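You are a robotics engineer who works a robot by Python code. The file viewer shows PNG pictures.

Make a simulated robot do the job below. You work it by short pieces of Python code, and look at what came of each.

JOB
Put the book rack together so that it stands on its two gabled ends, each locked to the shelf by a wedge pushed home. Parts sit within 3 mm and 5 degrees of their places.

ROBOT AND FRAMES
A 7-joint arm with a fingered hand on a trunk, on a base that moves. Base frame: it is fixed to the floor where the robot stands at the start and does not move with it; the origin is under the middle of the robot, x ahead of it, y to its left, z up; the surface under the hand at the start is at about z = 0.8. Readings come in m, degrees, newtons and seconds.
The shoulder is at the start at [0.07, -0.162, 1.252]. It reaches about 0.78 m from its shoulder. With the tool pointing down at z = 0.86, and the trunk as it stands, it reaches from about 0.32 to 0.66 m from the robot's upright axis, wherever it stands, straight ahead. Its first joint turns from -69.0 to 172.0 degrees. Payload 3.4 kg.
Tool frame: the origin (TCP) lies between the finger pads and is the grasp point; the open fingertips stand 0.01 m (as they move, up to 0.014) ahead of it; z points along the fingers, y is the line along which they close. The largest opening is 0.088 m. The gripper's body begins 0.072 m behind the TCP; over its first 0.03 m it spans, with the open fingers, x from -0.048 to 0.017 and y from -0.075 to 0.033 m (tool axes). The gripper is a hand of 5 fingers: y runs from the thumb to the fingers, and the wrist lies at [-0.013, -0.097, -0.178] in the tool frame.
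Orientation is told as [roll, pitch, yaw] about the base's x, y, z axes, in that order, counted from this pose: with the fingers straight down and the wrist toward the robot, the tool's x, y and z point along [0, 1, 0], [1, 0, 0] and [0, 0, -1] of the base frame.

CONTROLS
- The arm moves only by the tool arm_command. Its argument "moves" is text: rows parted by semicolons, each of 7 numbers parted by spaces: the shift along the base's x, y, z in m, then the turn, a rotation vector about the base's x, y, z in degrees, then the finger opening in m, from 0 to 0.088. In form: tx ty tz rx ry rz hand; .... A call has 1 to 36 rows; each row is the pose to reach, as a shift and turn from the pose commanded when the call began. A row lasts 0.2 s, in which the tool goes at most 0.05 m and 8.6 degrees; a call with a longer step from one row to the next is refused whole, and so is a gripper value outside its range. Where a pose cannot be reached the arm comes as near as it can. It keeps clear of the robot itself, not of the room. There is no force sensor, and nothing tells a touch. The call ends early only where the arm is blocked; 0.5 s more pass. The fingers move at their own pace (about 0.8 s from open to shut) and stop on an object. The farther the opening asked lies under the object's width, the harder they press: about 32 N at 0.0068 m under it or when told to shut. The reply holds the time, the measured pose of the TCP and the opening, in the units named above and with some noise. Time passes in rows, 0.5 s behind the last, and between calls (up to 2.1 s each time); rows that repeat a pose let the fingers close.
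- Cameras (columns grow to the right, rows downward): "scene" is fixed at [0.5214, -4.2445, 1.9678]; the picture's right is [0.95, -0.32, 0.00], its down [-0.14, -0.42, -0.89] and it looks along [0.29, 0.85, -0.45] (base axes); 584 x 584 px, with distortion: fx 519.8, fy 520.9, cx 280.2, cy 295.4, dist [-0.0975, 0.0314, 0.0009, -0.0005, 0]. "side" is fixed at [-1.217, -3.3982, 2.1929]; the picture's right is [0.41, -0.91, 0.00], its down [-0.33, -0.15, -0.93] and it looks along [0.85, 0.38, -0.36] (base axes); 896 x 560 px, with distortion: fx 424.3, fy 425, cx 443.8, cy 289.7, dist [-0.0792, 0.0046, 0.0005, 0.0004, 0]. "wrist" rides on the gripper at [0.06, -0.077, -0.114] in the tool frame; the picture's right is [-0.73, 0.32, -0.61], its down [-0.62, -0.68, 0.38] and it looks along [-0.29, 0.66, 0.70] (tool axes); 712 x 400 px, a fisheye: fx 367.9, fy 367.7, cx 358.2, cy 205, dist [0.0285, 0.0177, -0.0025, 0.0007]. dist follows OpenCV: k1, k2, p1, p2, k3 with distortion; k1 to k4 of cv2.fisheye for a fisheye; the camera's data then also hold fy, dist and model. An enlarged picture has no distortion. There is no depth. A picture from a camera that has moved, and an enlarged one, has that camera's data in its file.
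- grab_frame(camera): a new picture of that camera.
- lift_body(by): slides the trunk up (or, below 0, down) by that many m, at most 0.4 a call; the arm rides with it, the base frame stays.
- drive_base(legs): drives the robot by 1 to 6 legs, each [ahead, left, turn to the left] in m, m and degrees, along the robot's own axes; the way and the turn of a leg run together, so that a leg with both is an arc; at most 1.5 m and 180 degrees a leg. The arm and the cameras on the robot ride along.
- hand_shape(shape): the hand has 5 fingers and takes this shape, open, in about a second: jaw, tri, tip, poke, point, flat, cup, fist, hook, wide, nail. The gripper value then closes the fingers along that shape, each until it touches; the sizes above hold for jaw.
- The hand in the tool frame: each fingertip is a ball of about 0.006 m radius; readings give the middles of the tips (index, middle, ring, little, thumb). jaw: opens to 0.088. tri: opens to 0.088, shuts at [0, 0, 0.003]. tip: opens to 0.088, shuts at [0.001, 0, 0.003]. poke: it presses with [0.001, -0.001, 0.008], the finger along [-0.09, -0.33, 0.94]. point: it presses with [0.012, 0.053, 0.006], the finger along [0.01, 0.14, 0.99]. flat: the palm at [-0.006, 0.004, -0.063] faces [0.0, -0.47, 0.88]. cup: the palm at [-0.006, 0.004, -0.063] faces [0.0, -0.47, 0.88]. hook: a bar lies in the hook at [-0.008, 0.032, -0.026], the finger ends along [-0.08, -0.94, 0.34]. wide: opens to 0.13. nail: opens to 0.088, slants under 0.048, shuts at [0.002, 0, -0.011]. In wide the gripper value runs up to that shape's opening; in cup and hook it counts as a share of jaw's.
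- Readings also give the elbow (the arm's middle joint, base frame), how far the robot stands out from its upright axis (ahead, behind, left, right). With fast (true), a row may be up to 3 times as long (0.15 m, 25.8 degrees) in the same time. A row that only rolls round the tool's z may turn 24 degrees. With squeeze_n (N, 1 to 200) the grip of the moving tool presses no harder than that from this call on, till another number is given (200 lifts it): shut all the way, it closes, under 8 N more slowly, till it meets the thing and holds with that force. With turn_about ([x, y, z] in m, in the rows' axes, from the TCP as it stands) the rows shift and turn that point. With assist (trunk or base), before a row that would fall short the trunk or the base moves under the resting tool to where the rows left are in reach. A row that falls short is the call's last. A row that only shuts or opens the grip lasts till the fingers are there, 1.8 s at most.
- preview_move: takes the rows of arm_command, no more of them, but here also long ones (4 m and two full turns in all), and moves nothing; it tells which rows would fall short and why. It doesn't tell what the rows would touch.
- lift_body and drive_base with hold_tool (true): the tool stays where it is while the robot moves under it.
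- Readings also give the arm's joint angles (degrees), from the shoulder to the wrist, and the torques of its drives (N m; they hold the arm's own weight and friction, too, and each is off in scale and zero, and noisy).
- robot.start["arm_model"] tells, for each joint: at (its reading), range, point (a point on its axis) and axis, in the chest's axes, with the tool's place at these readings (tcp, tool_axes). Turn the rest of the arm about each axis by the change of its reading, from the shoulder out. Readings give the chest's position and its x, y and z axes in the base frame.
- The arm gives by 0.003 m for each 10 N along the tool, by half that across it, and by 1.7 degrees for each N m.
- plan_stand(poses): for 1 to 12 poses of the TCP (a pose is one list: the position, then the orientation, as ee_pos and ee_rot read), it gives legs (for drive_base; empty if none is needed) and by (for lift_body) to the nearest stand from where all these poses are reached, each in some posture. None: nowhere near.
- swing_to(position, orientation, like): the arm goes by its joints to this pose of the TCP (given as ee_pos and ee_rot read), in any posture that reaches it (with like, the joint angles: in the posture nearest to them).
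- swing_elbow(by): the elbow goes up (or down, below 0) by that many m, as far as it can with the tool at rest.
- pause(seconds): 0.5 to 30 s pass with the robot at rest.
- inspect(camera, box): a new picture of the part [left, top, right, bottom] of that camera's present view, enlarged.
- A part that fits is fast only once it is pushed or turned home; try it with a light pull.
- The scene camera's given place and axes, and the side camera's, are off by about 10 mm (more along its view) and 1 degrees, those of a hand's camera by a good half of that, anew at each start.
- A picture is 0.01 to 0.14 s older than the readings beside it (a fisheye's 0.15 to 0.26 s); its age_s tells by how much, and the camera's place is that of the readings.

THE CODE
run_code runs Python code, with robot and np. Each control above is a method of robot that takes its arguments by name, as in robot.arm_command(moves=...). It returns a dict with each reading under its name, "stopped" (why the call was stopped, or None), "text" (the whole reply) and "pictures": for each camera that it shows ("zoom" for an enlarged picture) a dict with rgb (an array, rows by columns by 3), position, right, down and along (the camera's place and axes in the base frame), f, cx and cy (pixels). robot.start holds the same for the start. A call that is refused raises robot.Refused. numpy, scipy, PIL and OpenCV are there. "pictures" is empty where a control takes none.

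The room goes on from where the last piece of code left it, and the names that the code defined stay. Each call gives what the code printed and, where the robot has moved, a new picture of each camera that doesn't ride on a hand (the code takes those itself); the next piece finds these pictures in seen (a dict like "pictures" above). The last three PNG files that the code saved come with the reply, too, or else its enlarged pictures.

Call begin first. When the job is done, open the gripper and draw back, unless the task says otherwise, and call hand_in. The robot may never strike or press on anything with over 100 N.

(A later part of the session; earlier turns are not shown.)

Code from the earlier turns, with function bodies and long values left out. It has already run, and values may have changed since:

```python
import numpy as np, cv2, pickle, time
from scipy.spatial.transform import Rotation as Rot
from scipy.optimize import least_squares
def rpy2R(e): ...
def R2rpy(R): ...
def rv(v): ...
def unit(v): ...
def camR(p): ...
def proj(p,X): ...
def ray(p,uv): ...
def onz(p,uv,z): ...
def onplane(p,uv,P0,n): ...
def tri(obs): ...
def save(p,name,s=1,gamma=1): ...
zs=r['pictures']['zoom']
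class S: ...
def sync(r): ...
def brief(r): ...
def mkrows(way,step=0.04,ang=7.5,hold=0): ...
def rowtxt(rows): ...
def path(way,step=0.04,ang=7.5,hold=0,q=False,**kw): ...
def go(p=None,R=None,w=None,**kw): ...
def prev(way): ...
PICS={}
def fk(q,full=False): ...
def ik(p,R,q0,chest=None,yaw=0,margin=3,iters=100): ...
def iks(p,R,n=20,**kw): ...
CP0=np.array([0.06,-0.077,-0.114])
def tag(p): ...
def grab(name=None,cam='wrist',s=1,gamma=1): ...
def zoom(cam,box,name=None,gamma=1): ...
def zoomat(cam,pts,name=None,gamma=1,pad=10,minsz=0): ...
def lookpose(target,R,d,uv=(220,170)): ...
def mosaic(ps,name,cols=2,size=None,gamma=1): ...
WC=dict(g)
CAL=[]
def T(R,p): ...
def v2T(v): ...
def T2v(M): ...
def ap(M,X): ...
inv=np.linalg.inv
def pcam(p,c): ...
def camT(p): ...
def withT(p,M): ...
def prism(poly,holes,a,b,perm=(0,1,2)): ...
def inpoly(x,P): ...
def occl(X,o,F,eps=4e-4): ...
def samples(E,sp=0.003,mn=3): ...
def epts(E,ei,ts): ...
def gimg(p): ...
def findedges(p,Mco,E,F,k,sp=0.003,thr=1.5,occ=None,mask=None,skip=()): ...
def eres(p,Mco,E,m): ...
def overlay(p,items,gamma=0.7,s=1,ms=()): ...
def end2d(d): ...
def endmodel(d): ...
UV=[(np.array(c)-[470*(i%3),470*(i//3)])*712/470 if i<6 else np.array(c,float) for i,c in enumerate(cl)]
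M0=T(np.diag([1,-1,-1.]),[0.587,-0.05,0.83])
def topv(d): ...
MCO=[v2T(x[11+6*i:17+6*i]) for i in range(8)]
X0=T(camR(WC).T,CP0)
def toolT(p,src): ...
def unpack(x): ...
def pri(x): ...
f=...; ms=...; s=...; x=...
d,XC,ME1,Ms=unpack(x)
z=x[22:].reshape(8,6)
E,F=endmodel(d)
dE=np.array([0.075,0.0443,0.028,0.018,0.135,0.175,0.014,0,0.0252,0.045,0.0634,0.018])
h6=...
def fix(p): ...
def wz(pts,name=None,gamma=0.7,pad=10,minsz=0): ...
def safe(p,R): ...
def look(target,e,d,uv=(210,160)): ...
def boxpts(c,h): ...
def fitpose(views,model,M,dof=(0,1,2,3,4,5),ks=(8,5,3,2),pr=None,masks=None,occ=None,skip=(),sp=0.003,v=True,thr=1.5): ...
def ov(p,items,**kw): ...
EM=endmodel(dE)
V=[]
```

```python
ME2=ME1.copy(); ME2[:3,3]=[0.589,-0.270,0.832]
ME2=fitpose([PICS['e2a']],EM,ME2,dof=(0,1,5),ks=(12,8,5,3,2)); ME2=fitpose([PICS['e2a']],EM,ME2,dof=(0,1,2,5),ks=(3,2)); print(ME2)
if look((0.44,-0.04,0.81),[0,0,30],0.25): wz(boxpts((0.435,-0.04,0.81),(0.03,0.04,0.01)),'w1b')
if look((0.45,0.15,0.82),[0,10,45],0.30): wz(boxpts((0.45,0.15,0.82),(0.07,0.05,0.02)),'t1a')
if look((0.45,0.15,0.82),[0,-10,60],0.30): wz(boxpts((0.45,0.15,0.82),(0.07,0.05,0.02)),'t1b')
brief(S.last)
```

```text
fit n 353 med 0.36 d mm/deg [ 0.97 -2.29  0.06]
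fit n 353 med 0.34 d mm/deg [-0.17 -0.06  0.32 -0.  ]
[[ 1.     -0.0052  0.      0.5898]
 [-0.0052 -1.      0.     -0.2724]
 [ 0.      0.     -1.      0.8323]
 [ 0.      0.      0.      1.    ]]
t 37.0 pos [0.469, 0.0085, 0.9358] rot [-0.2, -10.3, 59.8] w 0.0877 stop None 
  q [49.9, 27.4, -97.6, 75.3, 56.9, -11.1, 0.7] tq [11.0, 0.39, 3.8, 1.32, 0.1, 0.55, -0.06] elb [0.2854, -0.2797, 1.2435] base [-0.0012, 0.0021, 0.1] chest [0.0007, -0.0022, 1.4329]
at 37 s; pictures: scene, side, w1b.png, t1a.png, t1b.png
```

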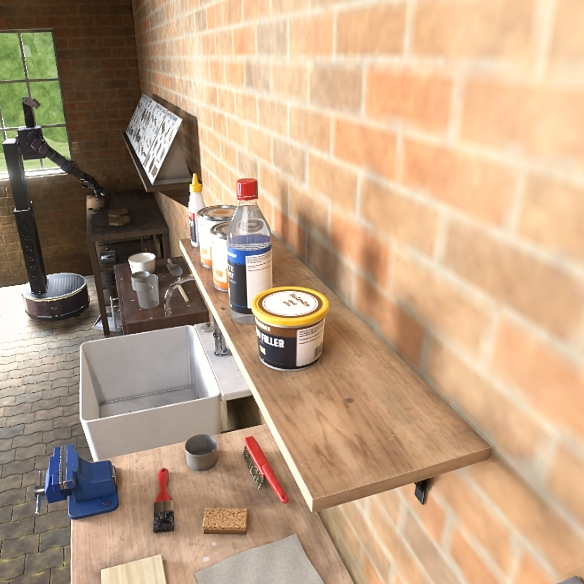

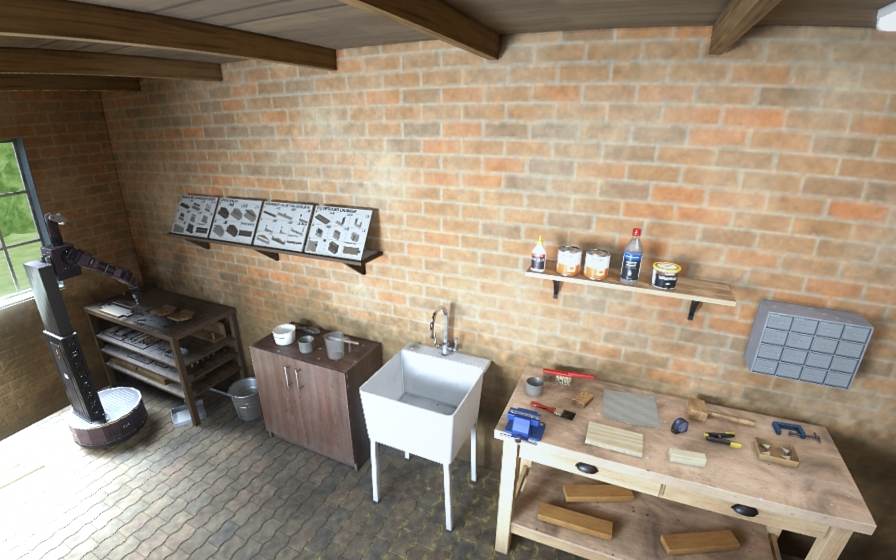

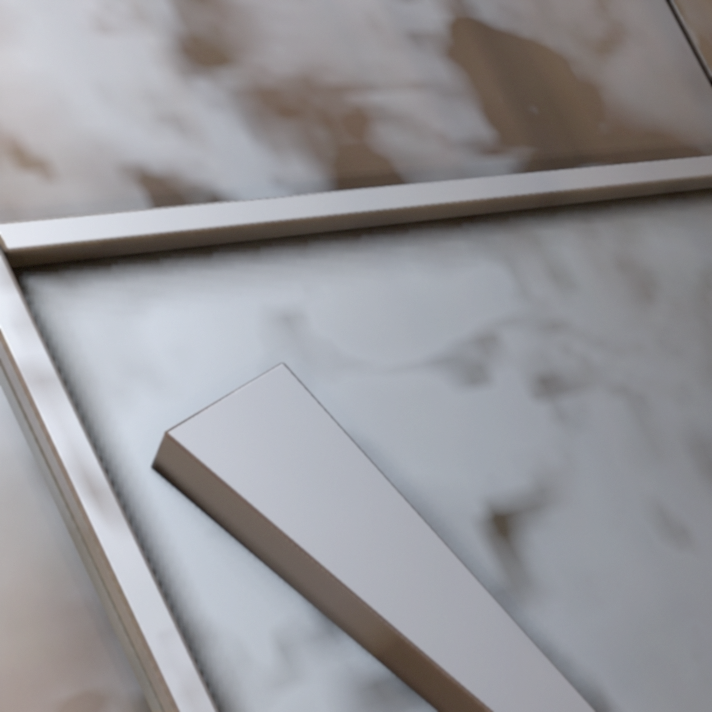

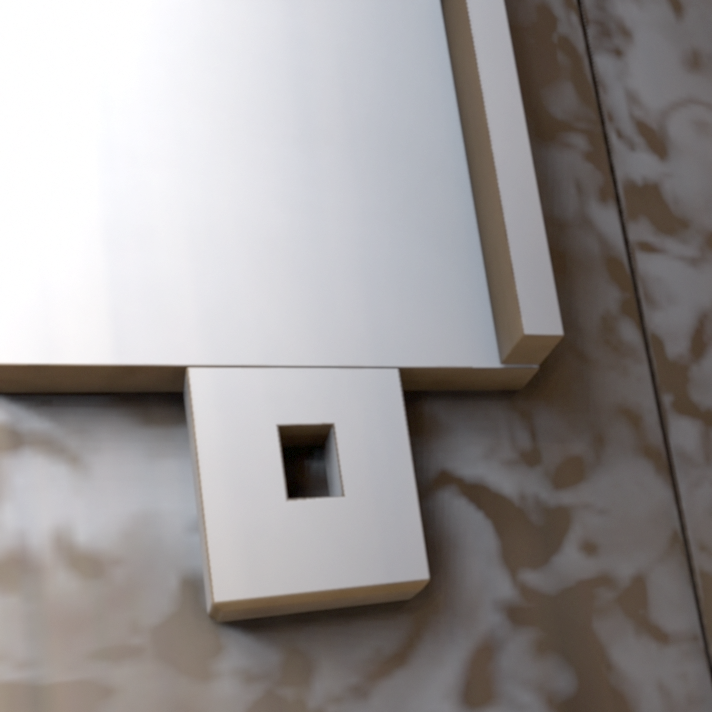

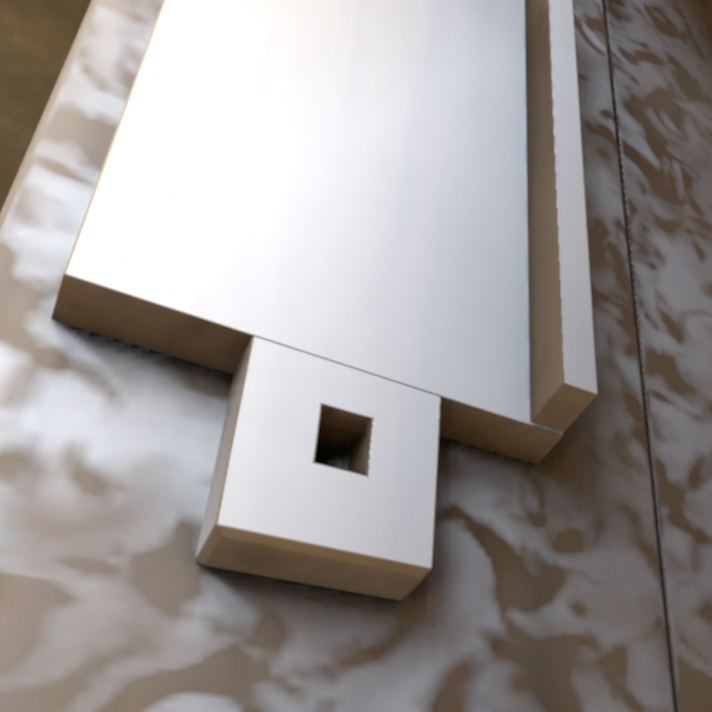

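```python
a,b=PICS['t1a'],PICS['t1b']; c=fix(PICS['b2'] | {'ee':PICS['b2']['ee']})
pairs={'tenonroot_n':((188,367),(253,336),(275,431)),'tenonroot_f':((399,368),(441,397),(370,358)),'tip_n':((214,602),(218,524),(414,532)),'tip_f':((430,578),(432,568),(496,459)),
'h0':((277,424),(321,404),(345,430)),'h1':((334,423),(373,417),(371,411)),'h2':((344,496),(368,476),(414,444)),'h3':((288,499),(314,462),(390,463)),
'rail_tf':((564,335),(597,393),(421,268)),'rail_tn':((524,335),(564,383),(400,285)),'sh_f':((540,366),(563,432),(440,302)),'rail_b':((501,364),(532,423),(418,315))}
for k,v in pairs.items():
    X,e=tri(list(zip((a,b,c),v))); print(k,X,np.round(e,1))
print(tri([(b,(66,273)),(c,(189,495))]), tri([(b,(53,317)),(c,(211,505))]))
a,b,c=PICS['w1a'],PICS['w1b'],fix(PICS['b3'])
print(tri([(a,(381,417)),(b,(284,363)),(c,(166,248))]),tri([(a,(355,491)),(b,(167,432)),(c,(129,353))]))
for uv in [(381,417),(355,491),(645,515),(634,553),(650,520),(642,551)]: print(onz(a,uv,0.816))
for uv in [(640,310),(681,373),(443,507),(417,470),(412,482),(435,510)]: print(onz(PICS['w2a'],uv,0.816))
wz(boxpts((0.452,0.135,0.812),(0.028,0.03,0.01)),'t1c',pad=2)
```

```text
tenonroot_n [0.4028 0.1513 0.8194] [3.6 5.1 1.8]
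tenonroot_f [0.4525 0.1513 0.8191] [4.  3.3 2. ]
tip_n [0.4026 0.0913 0.82  ] [2.  5.7 1.7]
tip_f [0.4516 0.0912 0.8198] [4.  4.2 1.1]
h0 [0.4209 0.1364 0.8185] [4.2 3.9 2.9]
h1 [0.4339 0.1355 0.8201] [3.9 4.4 1.9]
h2 [0.4338 0.1156 0.82  ] [4.1 4.2 2.7]
h3 [0.4208 0.1159 0.8198] [4.5 5.  2.9]
rail_tf [0.4923 0.1526 0.8416] [5.2 3.8 3.6]
rail_tn [0.4809 0.1525 0.8411] [5.  3.1 3.8]
sh_f [0.4922 0.1515 0.8204] [4.3 4.5 1.5]
rail_b [0.4815 0.1528 0.8189] [3.6 2.4 3. ]
(array([0.3628, 0.1527, 0.819 ]), [3.0672193769271026, 1.592953928042393]) (array([0.3631, 0.1576, 0.7963]), [5.018163965778867, 2.5986490155954534])
(array([ 0.4153, -0.0406,  0.8181]), [3.5514505637353864, 11.094835902216472, 10.050611092468138]) (array([ 0.3966, -0.0475,  0.8175]), [3.461348157974812, 9.836205240134637, 9.621285132171252])
[ 0.4148 -0.0411  0.816 ]
[ 0.3962 -0.0482  0.816 ]
[ 0.4356 -0.1112  0.816 ]
[ 0.4251 -0.1152  0.816 ]
[ 0.4353 -0.1132  0.816 ]
[ 0.4269 -0.1167  0.816 ]
[ 0.4871 -0.3891  0.816 ]
[ 0.4775 -0.4074  0.816 ]
[ 0.4141 -0.3702  0.816 ]
[ 0.4194 -0.3604  0.816 ]
[ 0.4162 -0.3608  0.816 ]
[ 0.4125 -0.3689  0.816 ]
at 37 s; pictures: t1c.png
```

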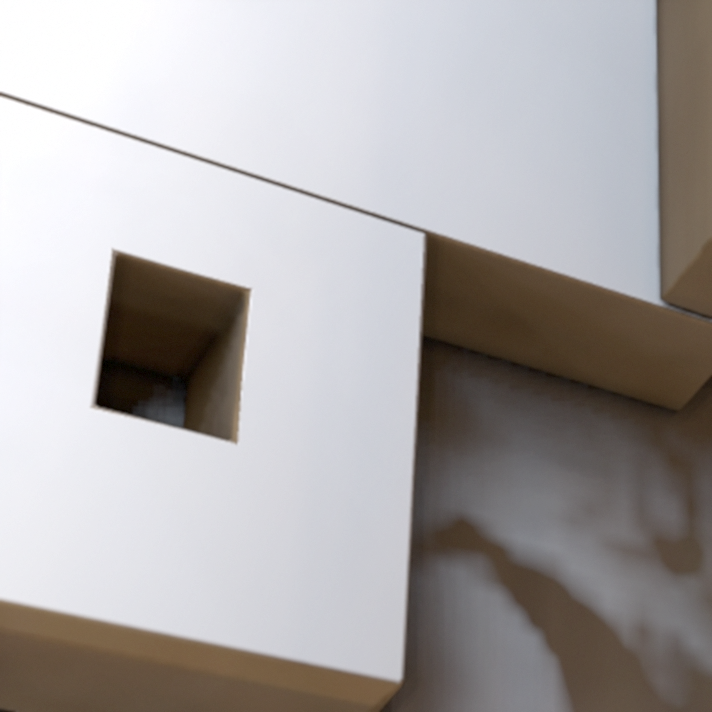

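```python
go((0.46,-0.10,1.02),rpy2R([0,0,20]),q=True)
go((0.46,-0.20,1.05),rpy2R([-12.8,0,1]),hold=2)
hp=[]
for w in (0.088,0.05,0.034,0.018):
    go(w=w,hold=4,q=True); print(S.last['width'],S.last['fingertips'])
    hp.append(zoom('scene',[76,160,116,200]))
g=hp[0]; print(g['f'],proj(g,S.p),g['rgb'].shape)
mosaic(hp,'m',cols=2,gamma=0.7)
```

```text
t 40.3 pos [0.46, -0.199, 1.0508] rot [-12.9, -0.3, 1.1] w 0.0877 stop None 
  q [29.7, 48.0, -57.0, 115.3, 12.6, -78.2, 54.0] tq [7.89, 4.97, 4.46, 2.85, -0.42, 0.18, 0.06] elb [0.1957, -0.373, 1.246] base [-0.0012, 0.0021, 0.1] chest [0.0011, -0.0017, 1.4319]
  err mm [0.  1.  0.8] deg [-0.0945 -0.3018  0.0997]
0.0877 [[0.0054, 0.0492, 0.0021], [-0.009, 0.0502, 0.0026], [-0.0233, 0.0503, 0.0003], [-0.0363, 0.0481, -0.0162], [0.0006, -0.0492, 0.0008]]
0.05 [[0.0055, 0.0308, 0.0032], [-0.0086, 0.0312, 0.0031], [-0.0235, 0.0317, -0.0003], [-0.0345, 0.0334, -0.0112], [0.0007, -0.0324, 0.0025]]
0.0347 [[0.0052, 0.0233, 0.0028], [-0.0093, 0.0234, 0.0033], [-0.0225, 0.0237, -0.001], [-0.0356, 0.0241, -0.0105], [-0.0004, -0.0238, 0.0035]]
0.019 [[0.0048, 0.0148, 0.0027], [-0.0094, 0.015, 0.0036], [-0.0233, 0.0159, -0.0005], [-0.0358, 0.0171, -0.0097], [0.0003, -0.0157, 0.0019]]
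7190.7 [[309.3108 258.451 ]] (584, 584, 3)
at 47 s; pictures: scene, side, m.png
```

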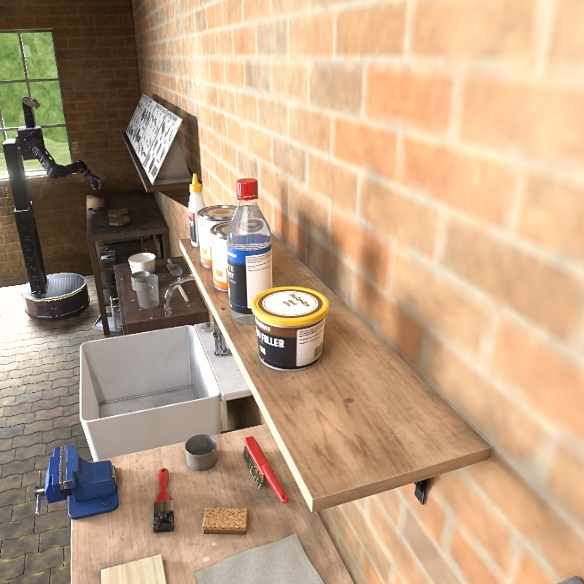

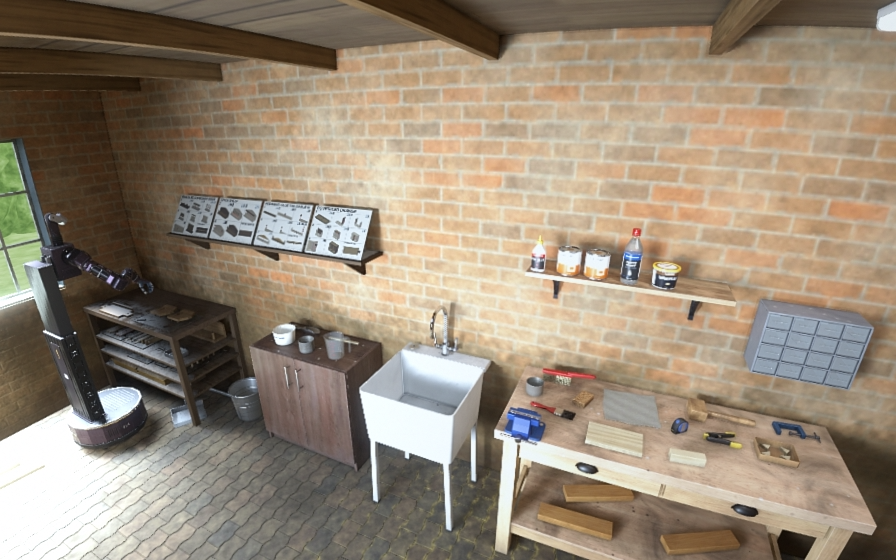

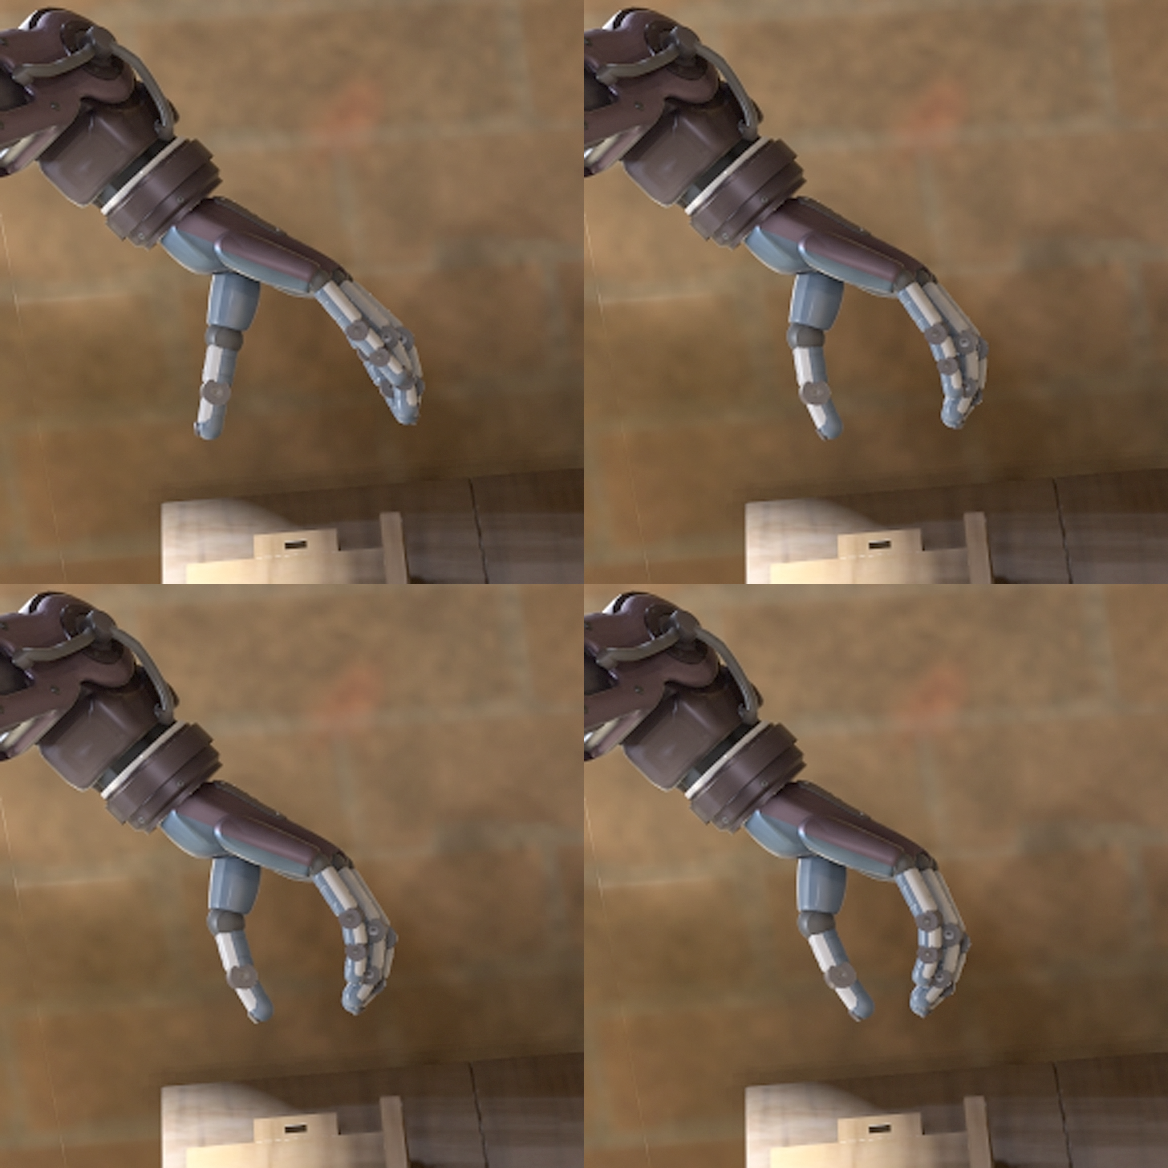

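```python
go((0.44,-0.20,1.05),rpy2R([0,10,0]),0.088,q=True)
z=zoom('side',[0,230,260,470],'s1',gamma=0.7)
sd=grab(cam='side'); sc=grab(cam='scene')
for uv in [(0,440),(30,425),(84,308),(146,288),(236,310)]: print(uv,onz(sd,uv,0),onz(sd,uv,0.8))
for uv in [(0,288),(25,284),(86,196),(160,193),(170,230),(86,236)]: print(uv,onz(sc,uv,0),onz(sc,uv,0.8))
```

```text
(0, 440) [-0.5157  0.777   0.    ] [-0.7715 -0.7462  0.8   ]
(30, 425) [-0.2916  0.7686  0.    ] [-0.6292 -0.7515  0.8   ]
(84, 308) [1.286  3.0816 0.    ] [0.3728 0.7177 0.8   ]
(146, 288) [2.1411 3.0071 0.    ] [0.916  0.6703 0.8   ]
(236, 310) [2.1524 1.0526 0.    ] [ 0.9232 -0.5711  0.8   ]
(0, 288) [-0.533  0.442  0.   ] [-0.1044 -1.4633  0.8   ]
(25, 284) [-0.3198  0.4562  0.    ] [ 0.0222 -1.4548  0.8   ]
(86, 196) [0.219  3.3398 0.    ] [0.3419 0.2564 0.8   ]
(160, 193) [1.2334 3.1127 0.    ] [0.9439 0.1216 0.8   ]
(170, 230) [1.1463 1.4718 0.    ] [ 0.8922 -0.8521  0.8   ]
(86, 236) [0.2206 1.5972 0.    ] [ 0.3429 -0.7777  0.8   ]
at 48 s; pictures: scene, side, s1.png
```

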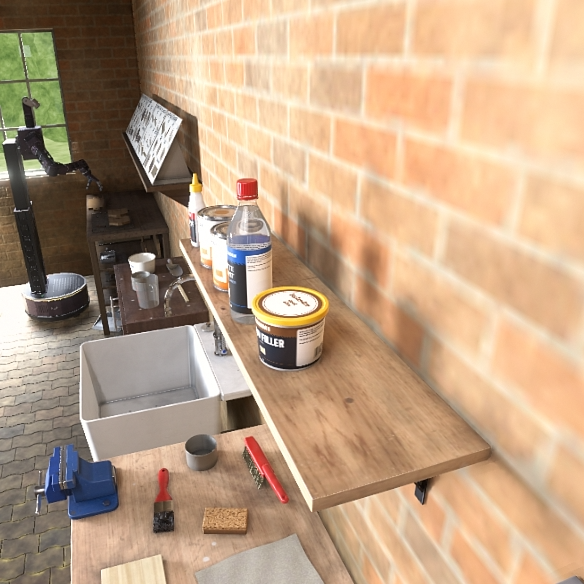

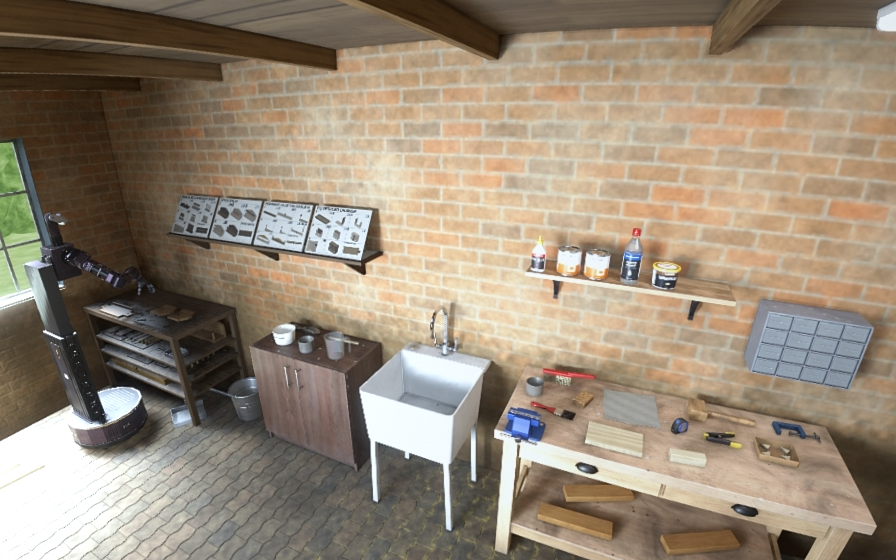

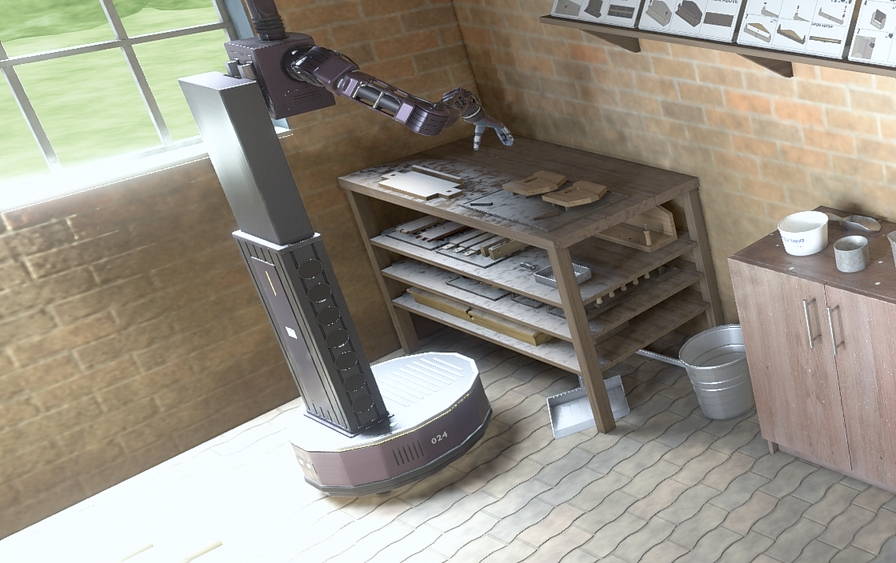

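```python
r=robot.drive_base(legs=[[0,0.30,0]]); sync(r); brief(r)
go((0.40,0.20,1.10),rpy2R([0,0,55]),hold=2); g=fix(grab('g1',s=1.5,gamma=0.6)); PICS['g1']=g
wz(boxpts((0.43,0.32,0.82),(0.08,0.22,0.02)),'sh1')
```

```text
t 49.8 pos [0.4402, 0.1101, 1.0519] rot [-0.2, 9.6, -0.3] w 0.0817 stop None 
  q [30.0, 53.1, -53.1, 114.0, 32.8, -71.8, 53.6] tq [8.28, 5.55, 4.82, 2.45, -0.31, 0.08, -0.04] elb [0.1845, -0.0879, 1.266] base [-0.0011, 0.3068, -0.1] chest [0.0013, 0.3088, 1.4317]
t 52.1 pos [0.3986, 0.1964, 1.1003] rot [0.0, -0.1, 55.3] w 0.0817 stop None 
  q [38.0, 56.7, -60.9, 123.2, 56.2, -53.4, 4.7] tq [7.49, 4.64, 4.63, 2.12, 0.1, 0.5, 0.06] elb [0.1957, -0.1005, 1.2886] base [-0.0011, 0.3065, -0.1] chest [0.0013, 0.3035, 1.4327]
  err mm [-1.4 -3.6  0.3] deg [ 0.0821 -0.0571  0.3   ]
at 53 s; pictures: scene, side, g1.png, sh1.png
```

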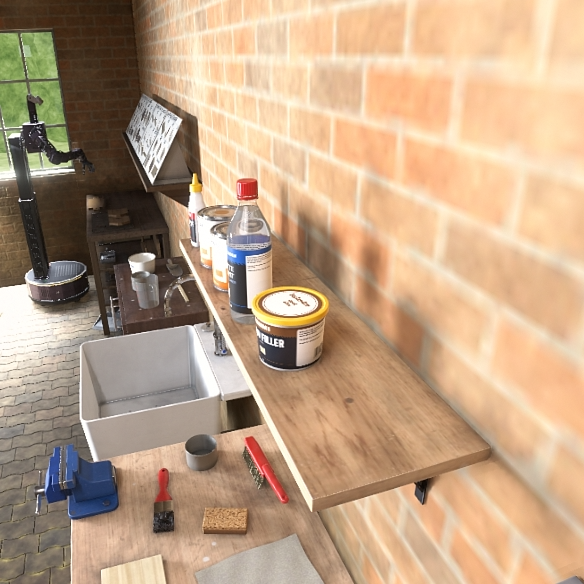

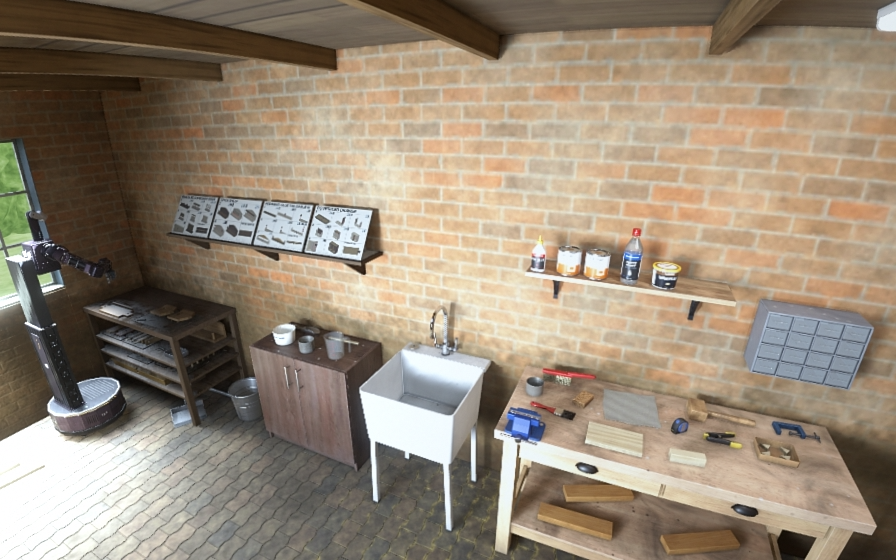

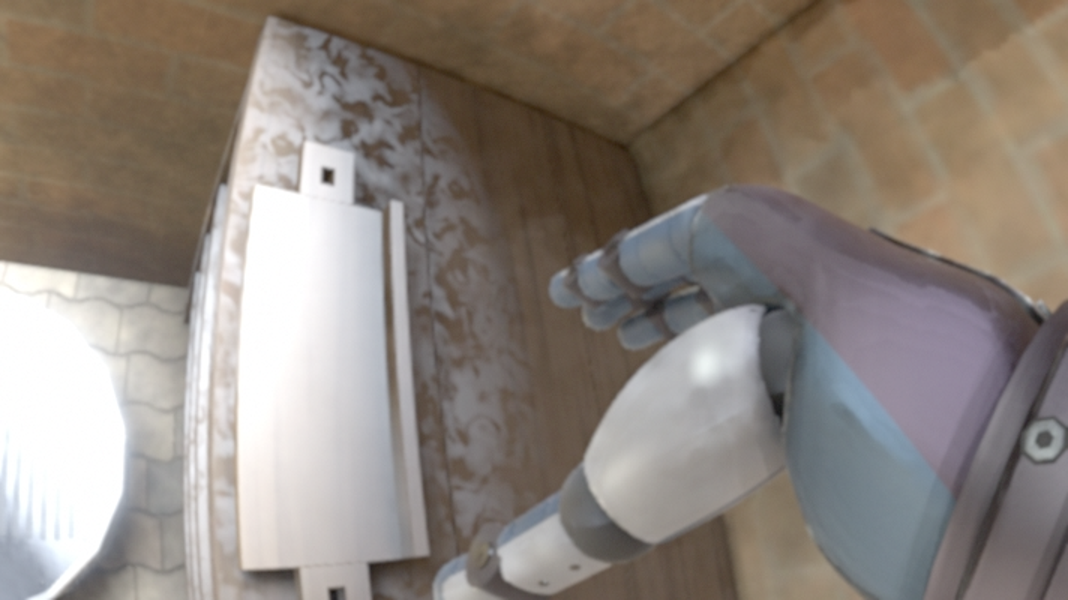

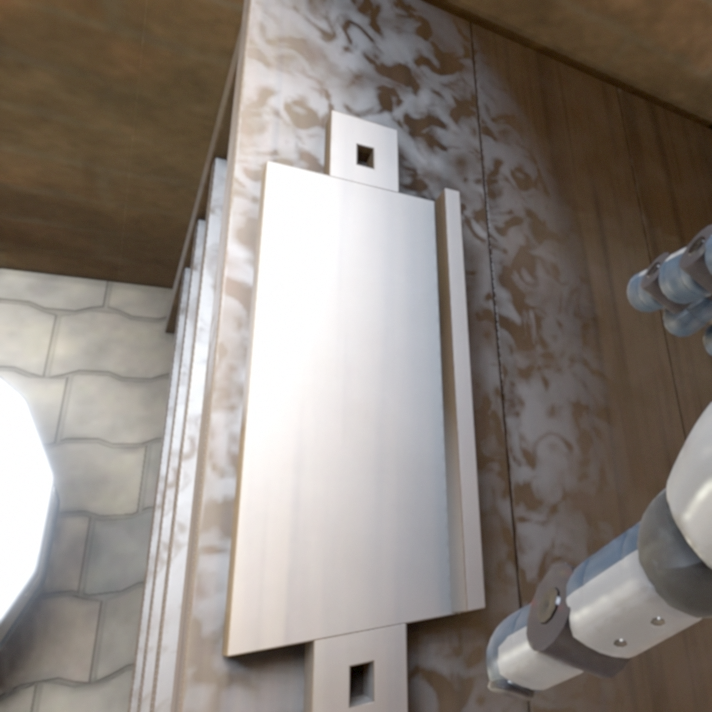

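```python
g=PICS['g1']
for uv in [(270,16),(628,148),(420,66),(222,300),(212,550),(735,590)]: print('table',onz(g,np.array(uv)/1.5,0.801))
s1=PICS['sh1']
for uv in [(0,267),(170,287),(170,333)]: print('floor',onz(s1,uv,0))
for uv in [(267,162),(331,110),(397,129),(229,654)]: print('shelf',onz(s1,uv,0.819))
h7=r'''
def boxm(lo,hi): return prism([(lo[0],lo[1]),(hi[0],lo[1]),(hi[0],hi[1]),(lo[0],hi[1])],[],lo[2],hi[2])
def shelfmodel(d):
    """frame: x across (rail at +x), y along, z up from the underside"""
    w,L,th,tw,tl,st,hw,h0,h1,rw,rh,rg=d
    parts=[boxm((-w,-L,0),(w,L,th)),boxm((w-rw,-L+rg,th),(w,L-rg,th+rh))]
    for s in (-1,1):
        parts.append(prism([(-tw,s*L),(tw,s*L),(tw,s*(L+tl)),(-tw,s*(L+tl))],[[(-hw,s*(L+h0)),(hw,s*(L+h0)),(hw,s*(L+h1)),(-hw,s*(L+h1))]],st,th-st))
    return np.concatenate([p[0] for p in parts]),sum([p[1] for p in parts],[])
'''
open('h7.py','w').write(h7); exec(h7)
dS=np.array([0.065,0.15,0.018,0.0245,0.060,0.0004,0.0065,0.0155,0.036,0.012,0.022,0.001])
MS=T(np.eye(3),[0.428,0.3015,0.801])
views=[PICS['t1a'],PICS['t1b'],PICS['t1c'],fix(PICS['b2']),s1]
Ms=[fitpose([v],shelfmodel(dS),MS,dof=(0,1,2,5),ks=(12,8,5,3)) for v in views]
x=np.r_[dS,np.concatenate([T2v(inv(camT(v))@M) for v,M in zip(views,Ms)])]; x0=x.copy()
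for k in (3,2,2):
    E,F=shelfmodel(x[:12]); ms=[findedges(v,v2T(x[12+6*i:18+6*i]),E,F,k,sp=0.002) for i,v in enumerate(views)]
    def f(x):
        E,_=shelfmodel(x[:12]); return np.r_[np.concatenate([eres(v,v2T(x[12+6*i:18+6*i]),E,ms[i]) for i,v in enumerate(views)]),(x[0]-0.065)*1e5,(x[5]-0.0004)*1e3]
    s=least_squares(f,x,loss='cauchy',f_scale=0.5,x_scale='jac'); x=s.x; print(x[:12]*1000,np.median(np.abs(s.fun)))
for i,v in enumerate(views): M=camT(v)@v2T(x[12+6*i:18+6*i]); print(M[:3,3],np.degrees(T2v(M)[3:]))
mosaic([overlay(views[i],[(v2T(x[12+6*i:18+6*i]),shelfmodel(x[:12]))]) for i in (1,4)],'m')
```

```text
table [0.3519 0.7011 0.801 ]
table [0.9226 0.7075 0.801 ]
table [0.5451 0.7007 0.801 ]
table [0.3499 0.354  0.801 ]
table [0.3443 0.1679 0.801 ]
table [0.9192 0.0323 0.801 ]
floor [0.1394 0.7342 0.    ]
floor [ 0.3556  0.7343 -0.    ]
floor [0.3639 0.6472 0.    ]
shelf [0.3654 0.4536 0.819 ]
shelf [0.4056 0.515  0.819 ]
shelf [0.4561 0.516  0.819 ]
shelf [0.3636 0.1546 0.819 ]
fit n 351 med 0.54 d mm/deg [ 1.36 -0.85  2.16 -0.55]
fit n 495 med 0.64 d mm/deg [ 0.72  0.91 -0.43 -0.65]
fit n 128 med 0.36 d mm/deg [ 0.25  0.55  0.06 -0.52]
fit n 389 med 0.47 d mm/deg [ 1.29  1.9  -0.37 -0.4 ]
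fit n 761 med 0.36 d mm/deg [ 0.65  1.91  1.87 -0.45]
[ 65.     150.1819  18.0914  24.8745  59.9857   0.6209   6.5946  15.8847  35.6966  11.6757  21.7293   1.1309] 0.19137747538472508
[ 65.     150.3023  18.0582  24.9064  59.9148   0.6526   6.6111  15.8755  35.6405  11.6666  21.7345   1.1762] 0.1780943068567645
[ 65.     150.3211  18.0373  24.9171  59.8994   0.6584   6.6131  15.8879  35.6302  11.6657  21.7331   1.1905] 0.17736688387554456
[0.4294 0.3014 0.8024] [ 0.3287  0.1061 -0.4397]
[0.4287 0.3034 0.8005] [ 0.239  -0.1589 -0.5752]
[0.4284 0.3032 0.8009] [ 0.2581 -0.0127 -0.5322]
[0.4292 0.3039 0.8005] [ 0.0964 -0.0396 -0.3798]
[0.4289 0.3037 0.8024] [ 0.1162 -0.3001 -0.4443]
at 53 s; pictures: m.png
```

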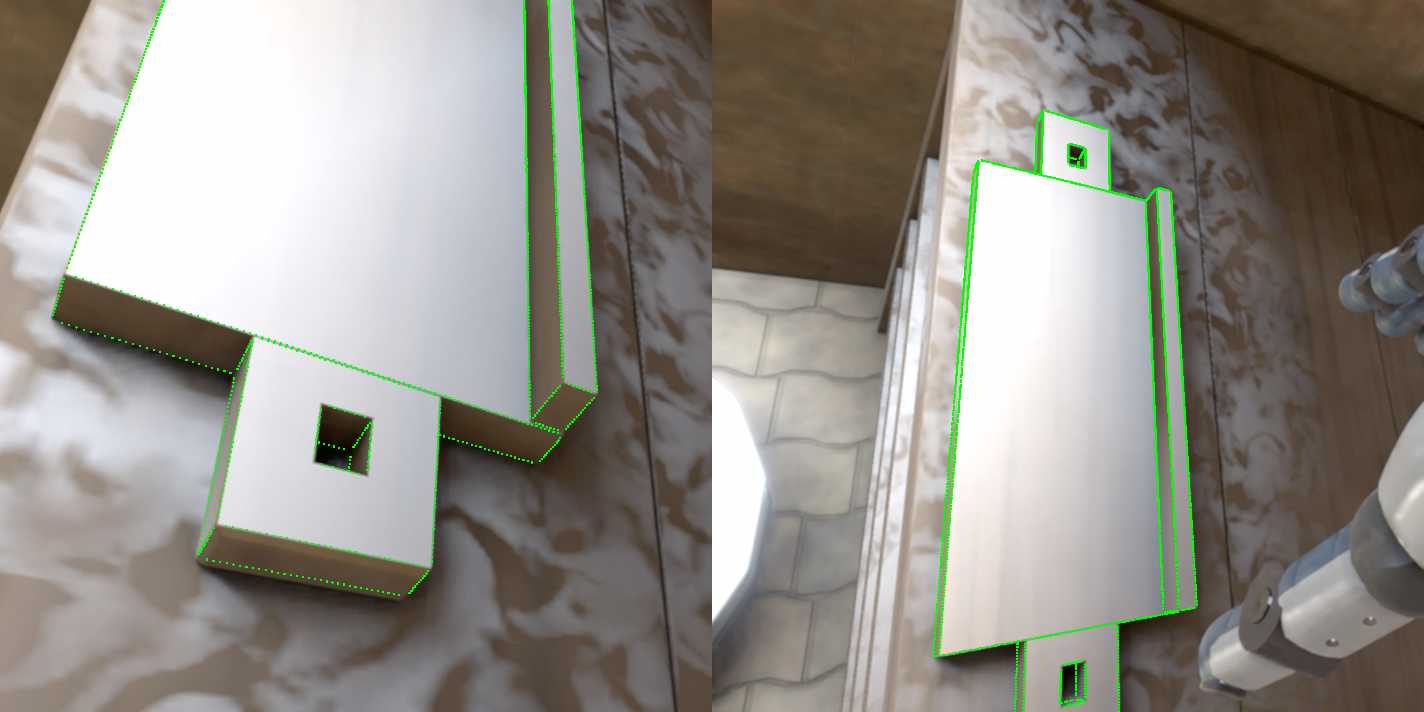

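```python
dS=np.array([0.065,0.150,0.018,0.0247,0.060,0.0005,0.0066,0.0158,0.0357,0.0118,0.0218,0.001]); SM=shelfmodel(dS)
MS=T(rv([0,0,-0.45]),[0.429,0.303,0.801])
go((0.44,0.10,1.08),rpy2R([0,-25,0]),q=True,hold=2)
g=fix(grab('g2',s=1.5,gamma=0.7)); PICS['g2']=g
go((0.44,0.10,1.08),rpy2R([0,0,0]),q=True,hold=2)
hp=[]
for sh in ('tip','tri'):
    r=robot.hand_shape(shape=sh); S.w=0.088; print(sh,r['width'],r['fingertips'])
    for w in (0.075,0.02):
        go(w=w,hold=4,q=True); print(S.last['width'],S.last['fingertips'])
        hp.append(zoomat('side',[S.p+[-0.02,0,0.03]],minsz=40))
r=robot.hand_shape(shape='jaw'); S.w=0.088; S.last=r
mosaic(hp,'m',cols=2,size=600,gamma=0.7)
```

```text
tip 0.078 [[-0.0001, 0.0493, 0.0017], [-0.0069, -0.0029, -0.0377], [-0.0213, -0.0066, -0.0424], [-0.031, -0.0084, -0.047], [-0.0006, -0.0502, 0.0012]]
0.0736 [[0.0008, 0.0438, 0.0028], [-0.0085, -0.003, -0.0398], [-0.0202, -0.0061, -0.0459], [-0.03, -0.0061, -0.0518], [0.0001, -0.0438, 0.0023]]
0.0197 [[-0.0005, 0.0148, 0.0026], [-0.0085, -0.003, -0.0398], [-0.0202, -0.0061, -0.0459], [-0.03, -0.0061, -0.0518], [-0.0003, -0.0169, 0.002]]
tri 0.0846 [[0.0062, 0.0486, 0.0013], [-0.0075, 0.0445, 0.0043], [-0.0202, -0.0061, -0.0459], [-0.03, -0.0061, -0.0518], [0.0, -0.0495, 0.0025]]
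0.0764 [[0.0069, 0.0424, 0.0042], [-0.0084, 0.0432, 0.0031], [-0.0202, -0.0061, -0.0459], [-0.0308, -0.0075, -0.0528], [-0.0011, -0.0439, 0.0033]]
0.0193 [[0.0071, 0.016, 0.0032], [-0.0071, 0.0154, 0.0037], [-0.0202, -0.0061, -0.0459], [-0.0308, -0.0075, -0.0528], [0.0002, -0.0167, 0.0033]]
at 70 s; pictures: scene, side, g2.png, m.png
```

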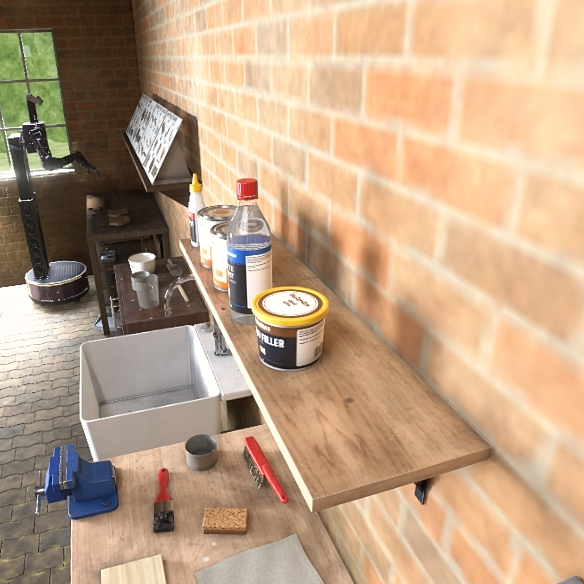

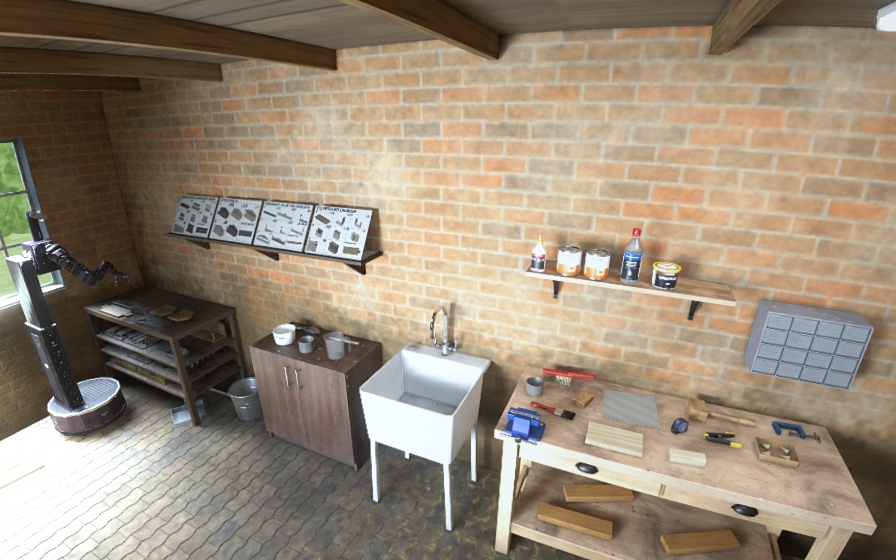

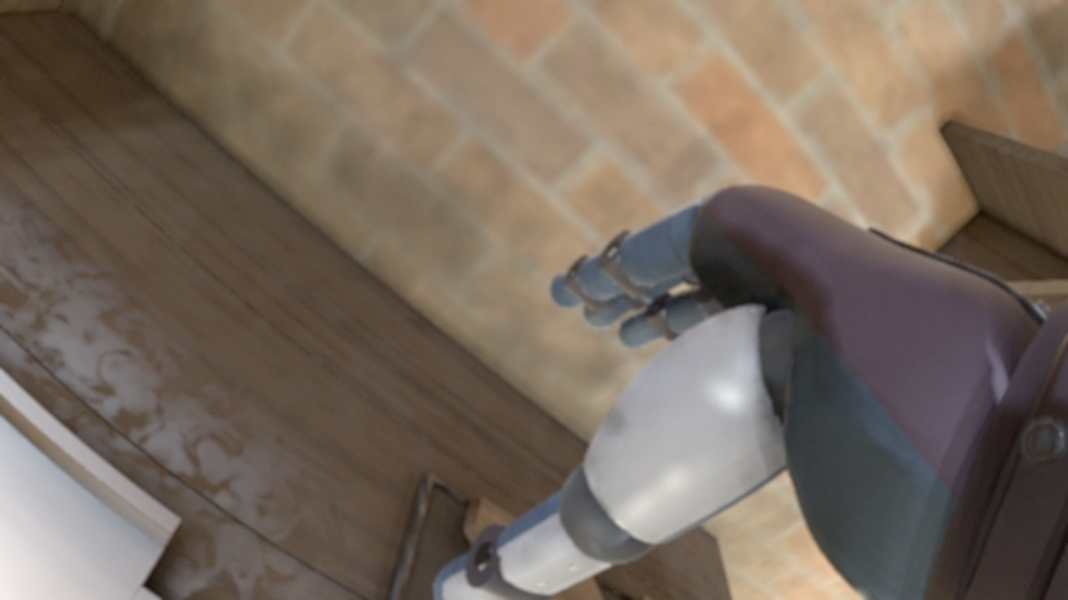

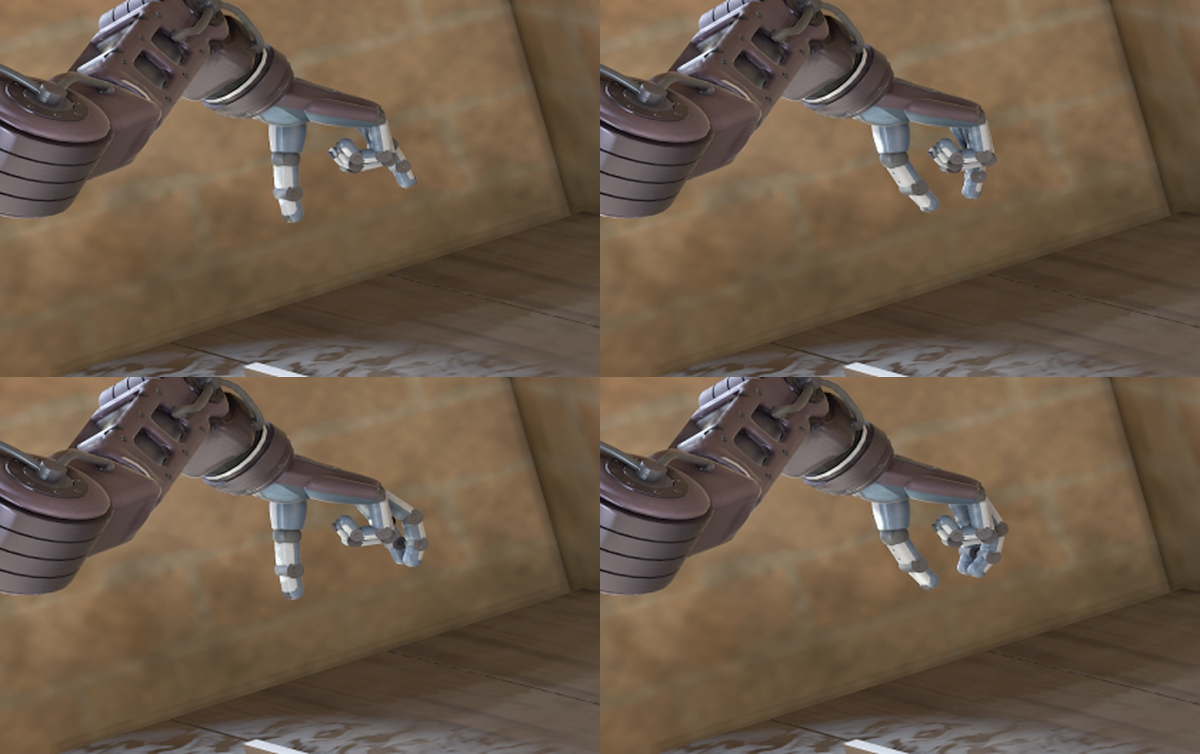

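```python
h8=r'''
FC={'side':np.eye(4),'scene':np.eye(4)}
def ffix(p,cam=None):
    return withT(p,camT(p)@FC[cam or p['cam']])
def fz(cam,pts,name=None,gamma=0.7,pad=2,minsz=0):
    g=ffix(grab(cam=cam),cam); uv=proj(g,pts); lo=uv.min(0)-pad; hi=uv.max(0)+pad; H,W=g['rgb'].shape[:2]
    c=(lo+hi)/2; h=np.maximum((hi-lo)/2,minsz/2); lo=np.maximum(c-h,0); hi=np.minimum(c+h,[W,H])
    p=ffix(zoom(cam,[lo[0],lo[1],hi[0],hi[1]],name,gamma))
    if name: PICS[name]=p
    return p
'''
open('h8.py','w').write(h8); exec(h8)
def rotfit(p,pairs):
    f=lambda x: np.concatenate([proj(withT(p,camT(p)@v2T(np.r_[0,0,0,x])),X)[0]-uv for X,uv in pairs])
    s=least_squares(f,np.zeros(3)); print(np.degrees(s.x),np.round(s.fun,1)); return v2T(np.r_[0,0,0,s.x])
s1=PICS['s2']  # scene zoom taken earlier
FC['side']=rotfit(zs,[(ap(MS,[-0.065,0.15,0.018]),(96,222)),(ap(MS,[-0.065,-0.15,0.018]),(348,294)),(ap(MS,[0.065,0.149,0.04]),(286,127)),(ap(ME1,[-0.075,0,-0.009]),(748,232))])
FC['scene']=rotfit(s1,[(ap(MS,[-0.065,0.15,0.018]),(243,345)),((0.35,0.70,0.801),(237,330)),(ap(ME1,[-0.075,0,-0.009]),(309,380)),(ap(ME1,[0.075,0,-0.009]),(374,375))])
for cam in ('side','scene'):
    for it in range(1):
        zz=[fz(cam,ap(MS,boxpts((0,0,0.02),(0.07,0.21,0.02)))),fz(cam,boxpts((0.59,-0.25,0.83),(0.08,0.2,0.02)))]
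        items=[(0,MS,SM),(1,ME1,EM),(1,ME2,EM)]; x=np.zeros(6)
        for k in (14,8,5,3):
            ms=[findedges(zz[i],inv(camT(zz[i])@v2T(x))@M,mod[0],mod[1],k) for i,M,mod in items]
            s=least_squares(lambda x: np.r_[np.concatenate([eres(zz[i],inv(camT(zz[i])@v2T(x))@M,mod[0],m) for (i,M,mod),m in zip(items,ms)]),x[:3]/0.003],x,loss='cauchy',f_scale=max(1,k/4),x_scale='jac'); x=s.x
        print(cam,x[:3],np.degrees(x[3:]),np.median(np.abs(s.fun))); FC[cam]=FC[cam]@v2T(x)
        zz=[withT(z,camT(z)@v2T(x)) for z in zz]
        mosaic([ov(zz[0],[(MS,SM)]),ov(zz[1],[(ME1,EM),(ME2,EM)])],'m_'+cam,size=600)
sd=ffix(grab(cam='side'),'side'); s2=ffix(s1,'scene')
print('wall shelf far/near front corner',tri([(sd,(166,235)),(s2,(353,123))]),tri([(sd,(364,263)),(s2,(440,310))]))
print('bracket',onplane(PICS['g2'],np.array([945,125])/1.5,[0.945,0,0],[1,0,0]))
print('table right',onz(s2,(239,466),0.801),onz(s2,(513,440),0.801))
```

```text
[-0.5266 -0.0472  0.3264] [-0.4 -0.2 -2.1  1.6  2.5  0.2  0.  -1.7]
[ 0.9808 -0.0782  0.7603] [ 0.1 -0.1  0.8  0.  -0.2  0.7 -0.7 -0.6]
side [ 0.0001 -0.0068 -0.0249] [ 0.1717  0.2113 -0.3597] 0.43011018803410767
scene [ 0.0007 -0.0017 -0.0322] [ 0.0038  0.1854 -0.3012] 0.5178724509850872
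wall shelf far/near front corner (array([ 0.6895, -0.2226,  1.4461]), [0.8172730614448744, 2.919862932122362]) (array([ 0.6859, -2.0495,  1.4559]), [0.3050090324135317, 1.3802045574930504])
bracket [ 0.945  -0.24    1.4517]
table right [ 0.3466 -0.5351  0.801 ] [ 0.9274 -0.5594  0.801 ]
at 70 s; pictures: m_side.png, m_scene.png
```

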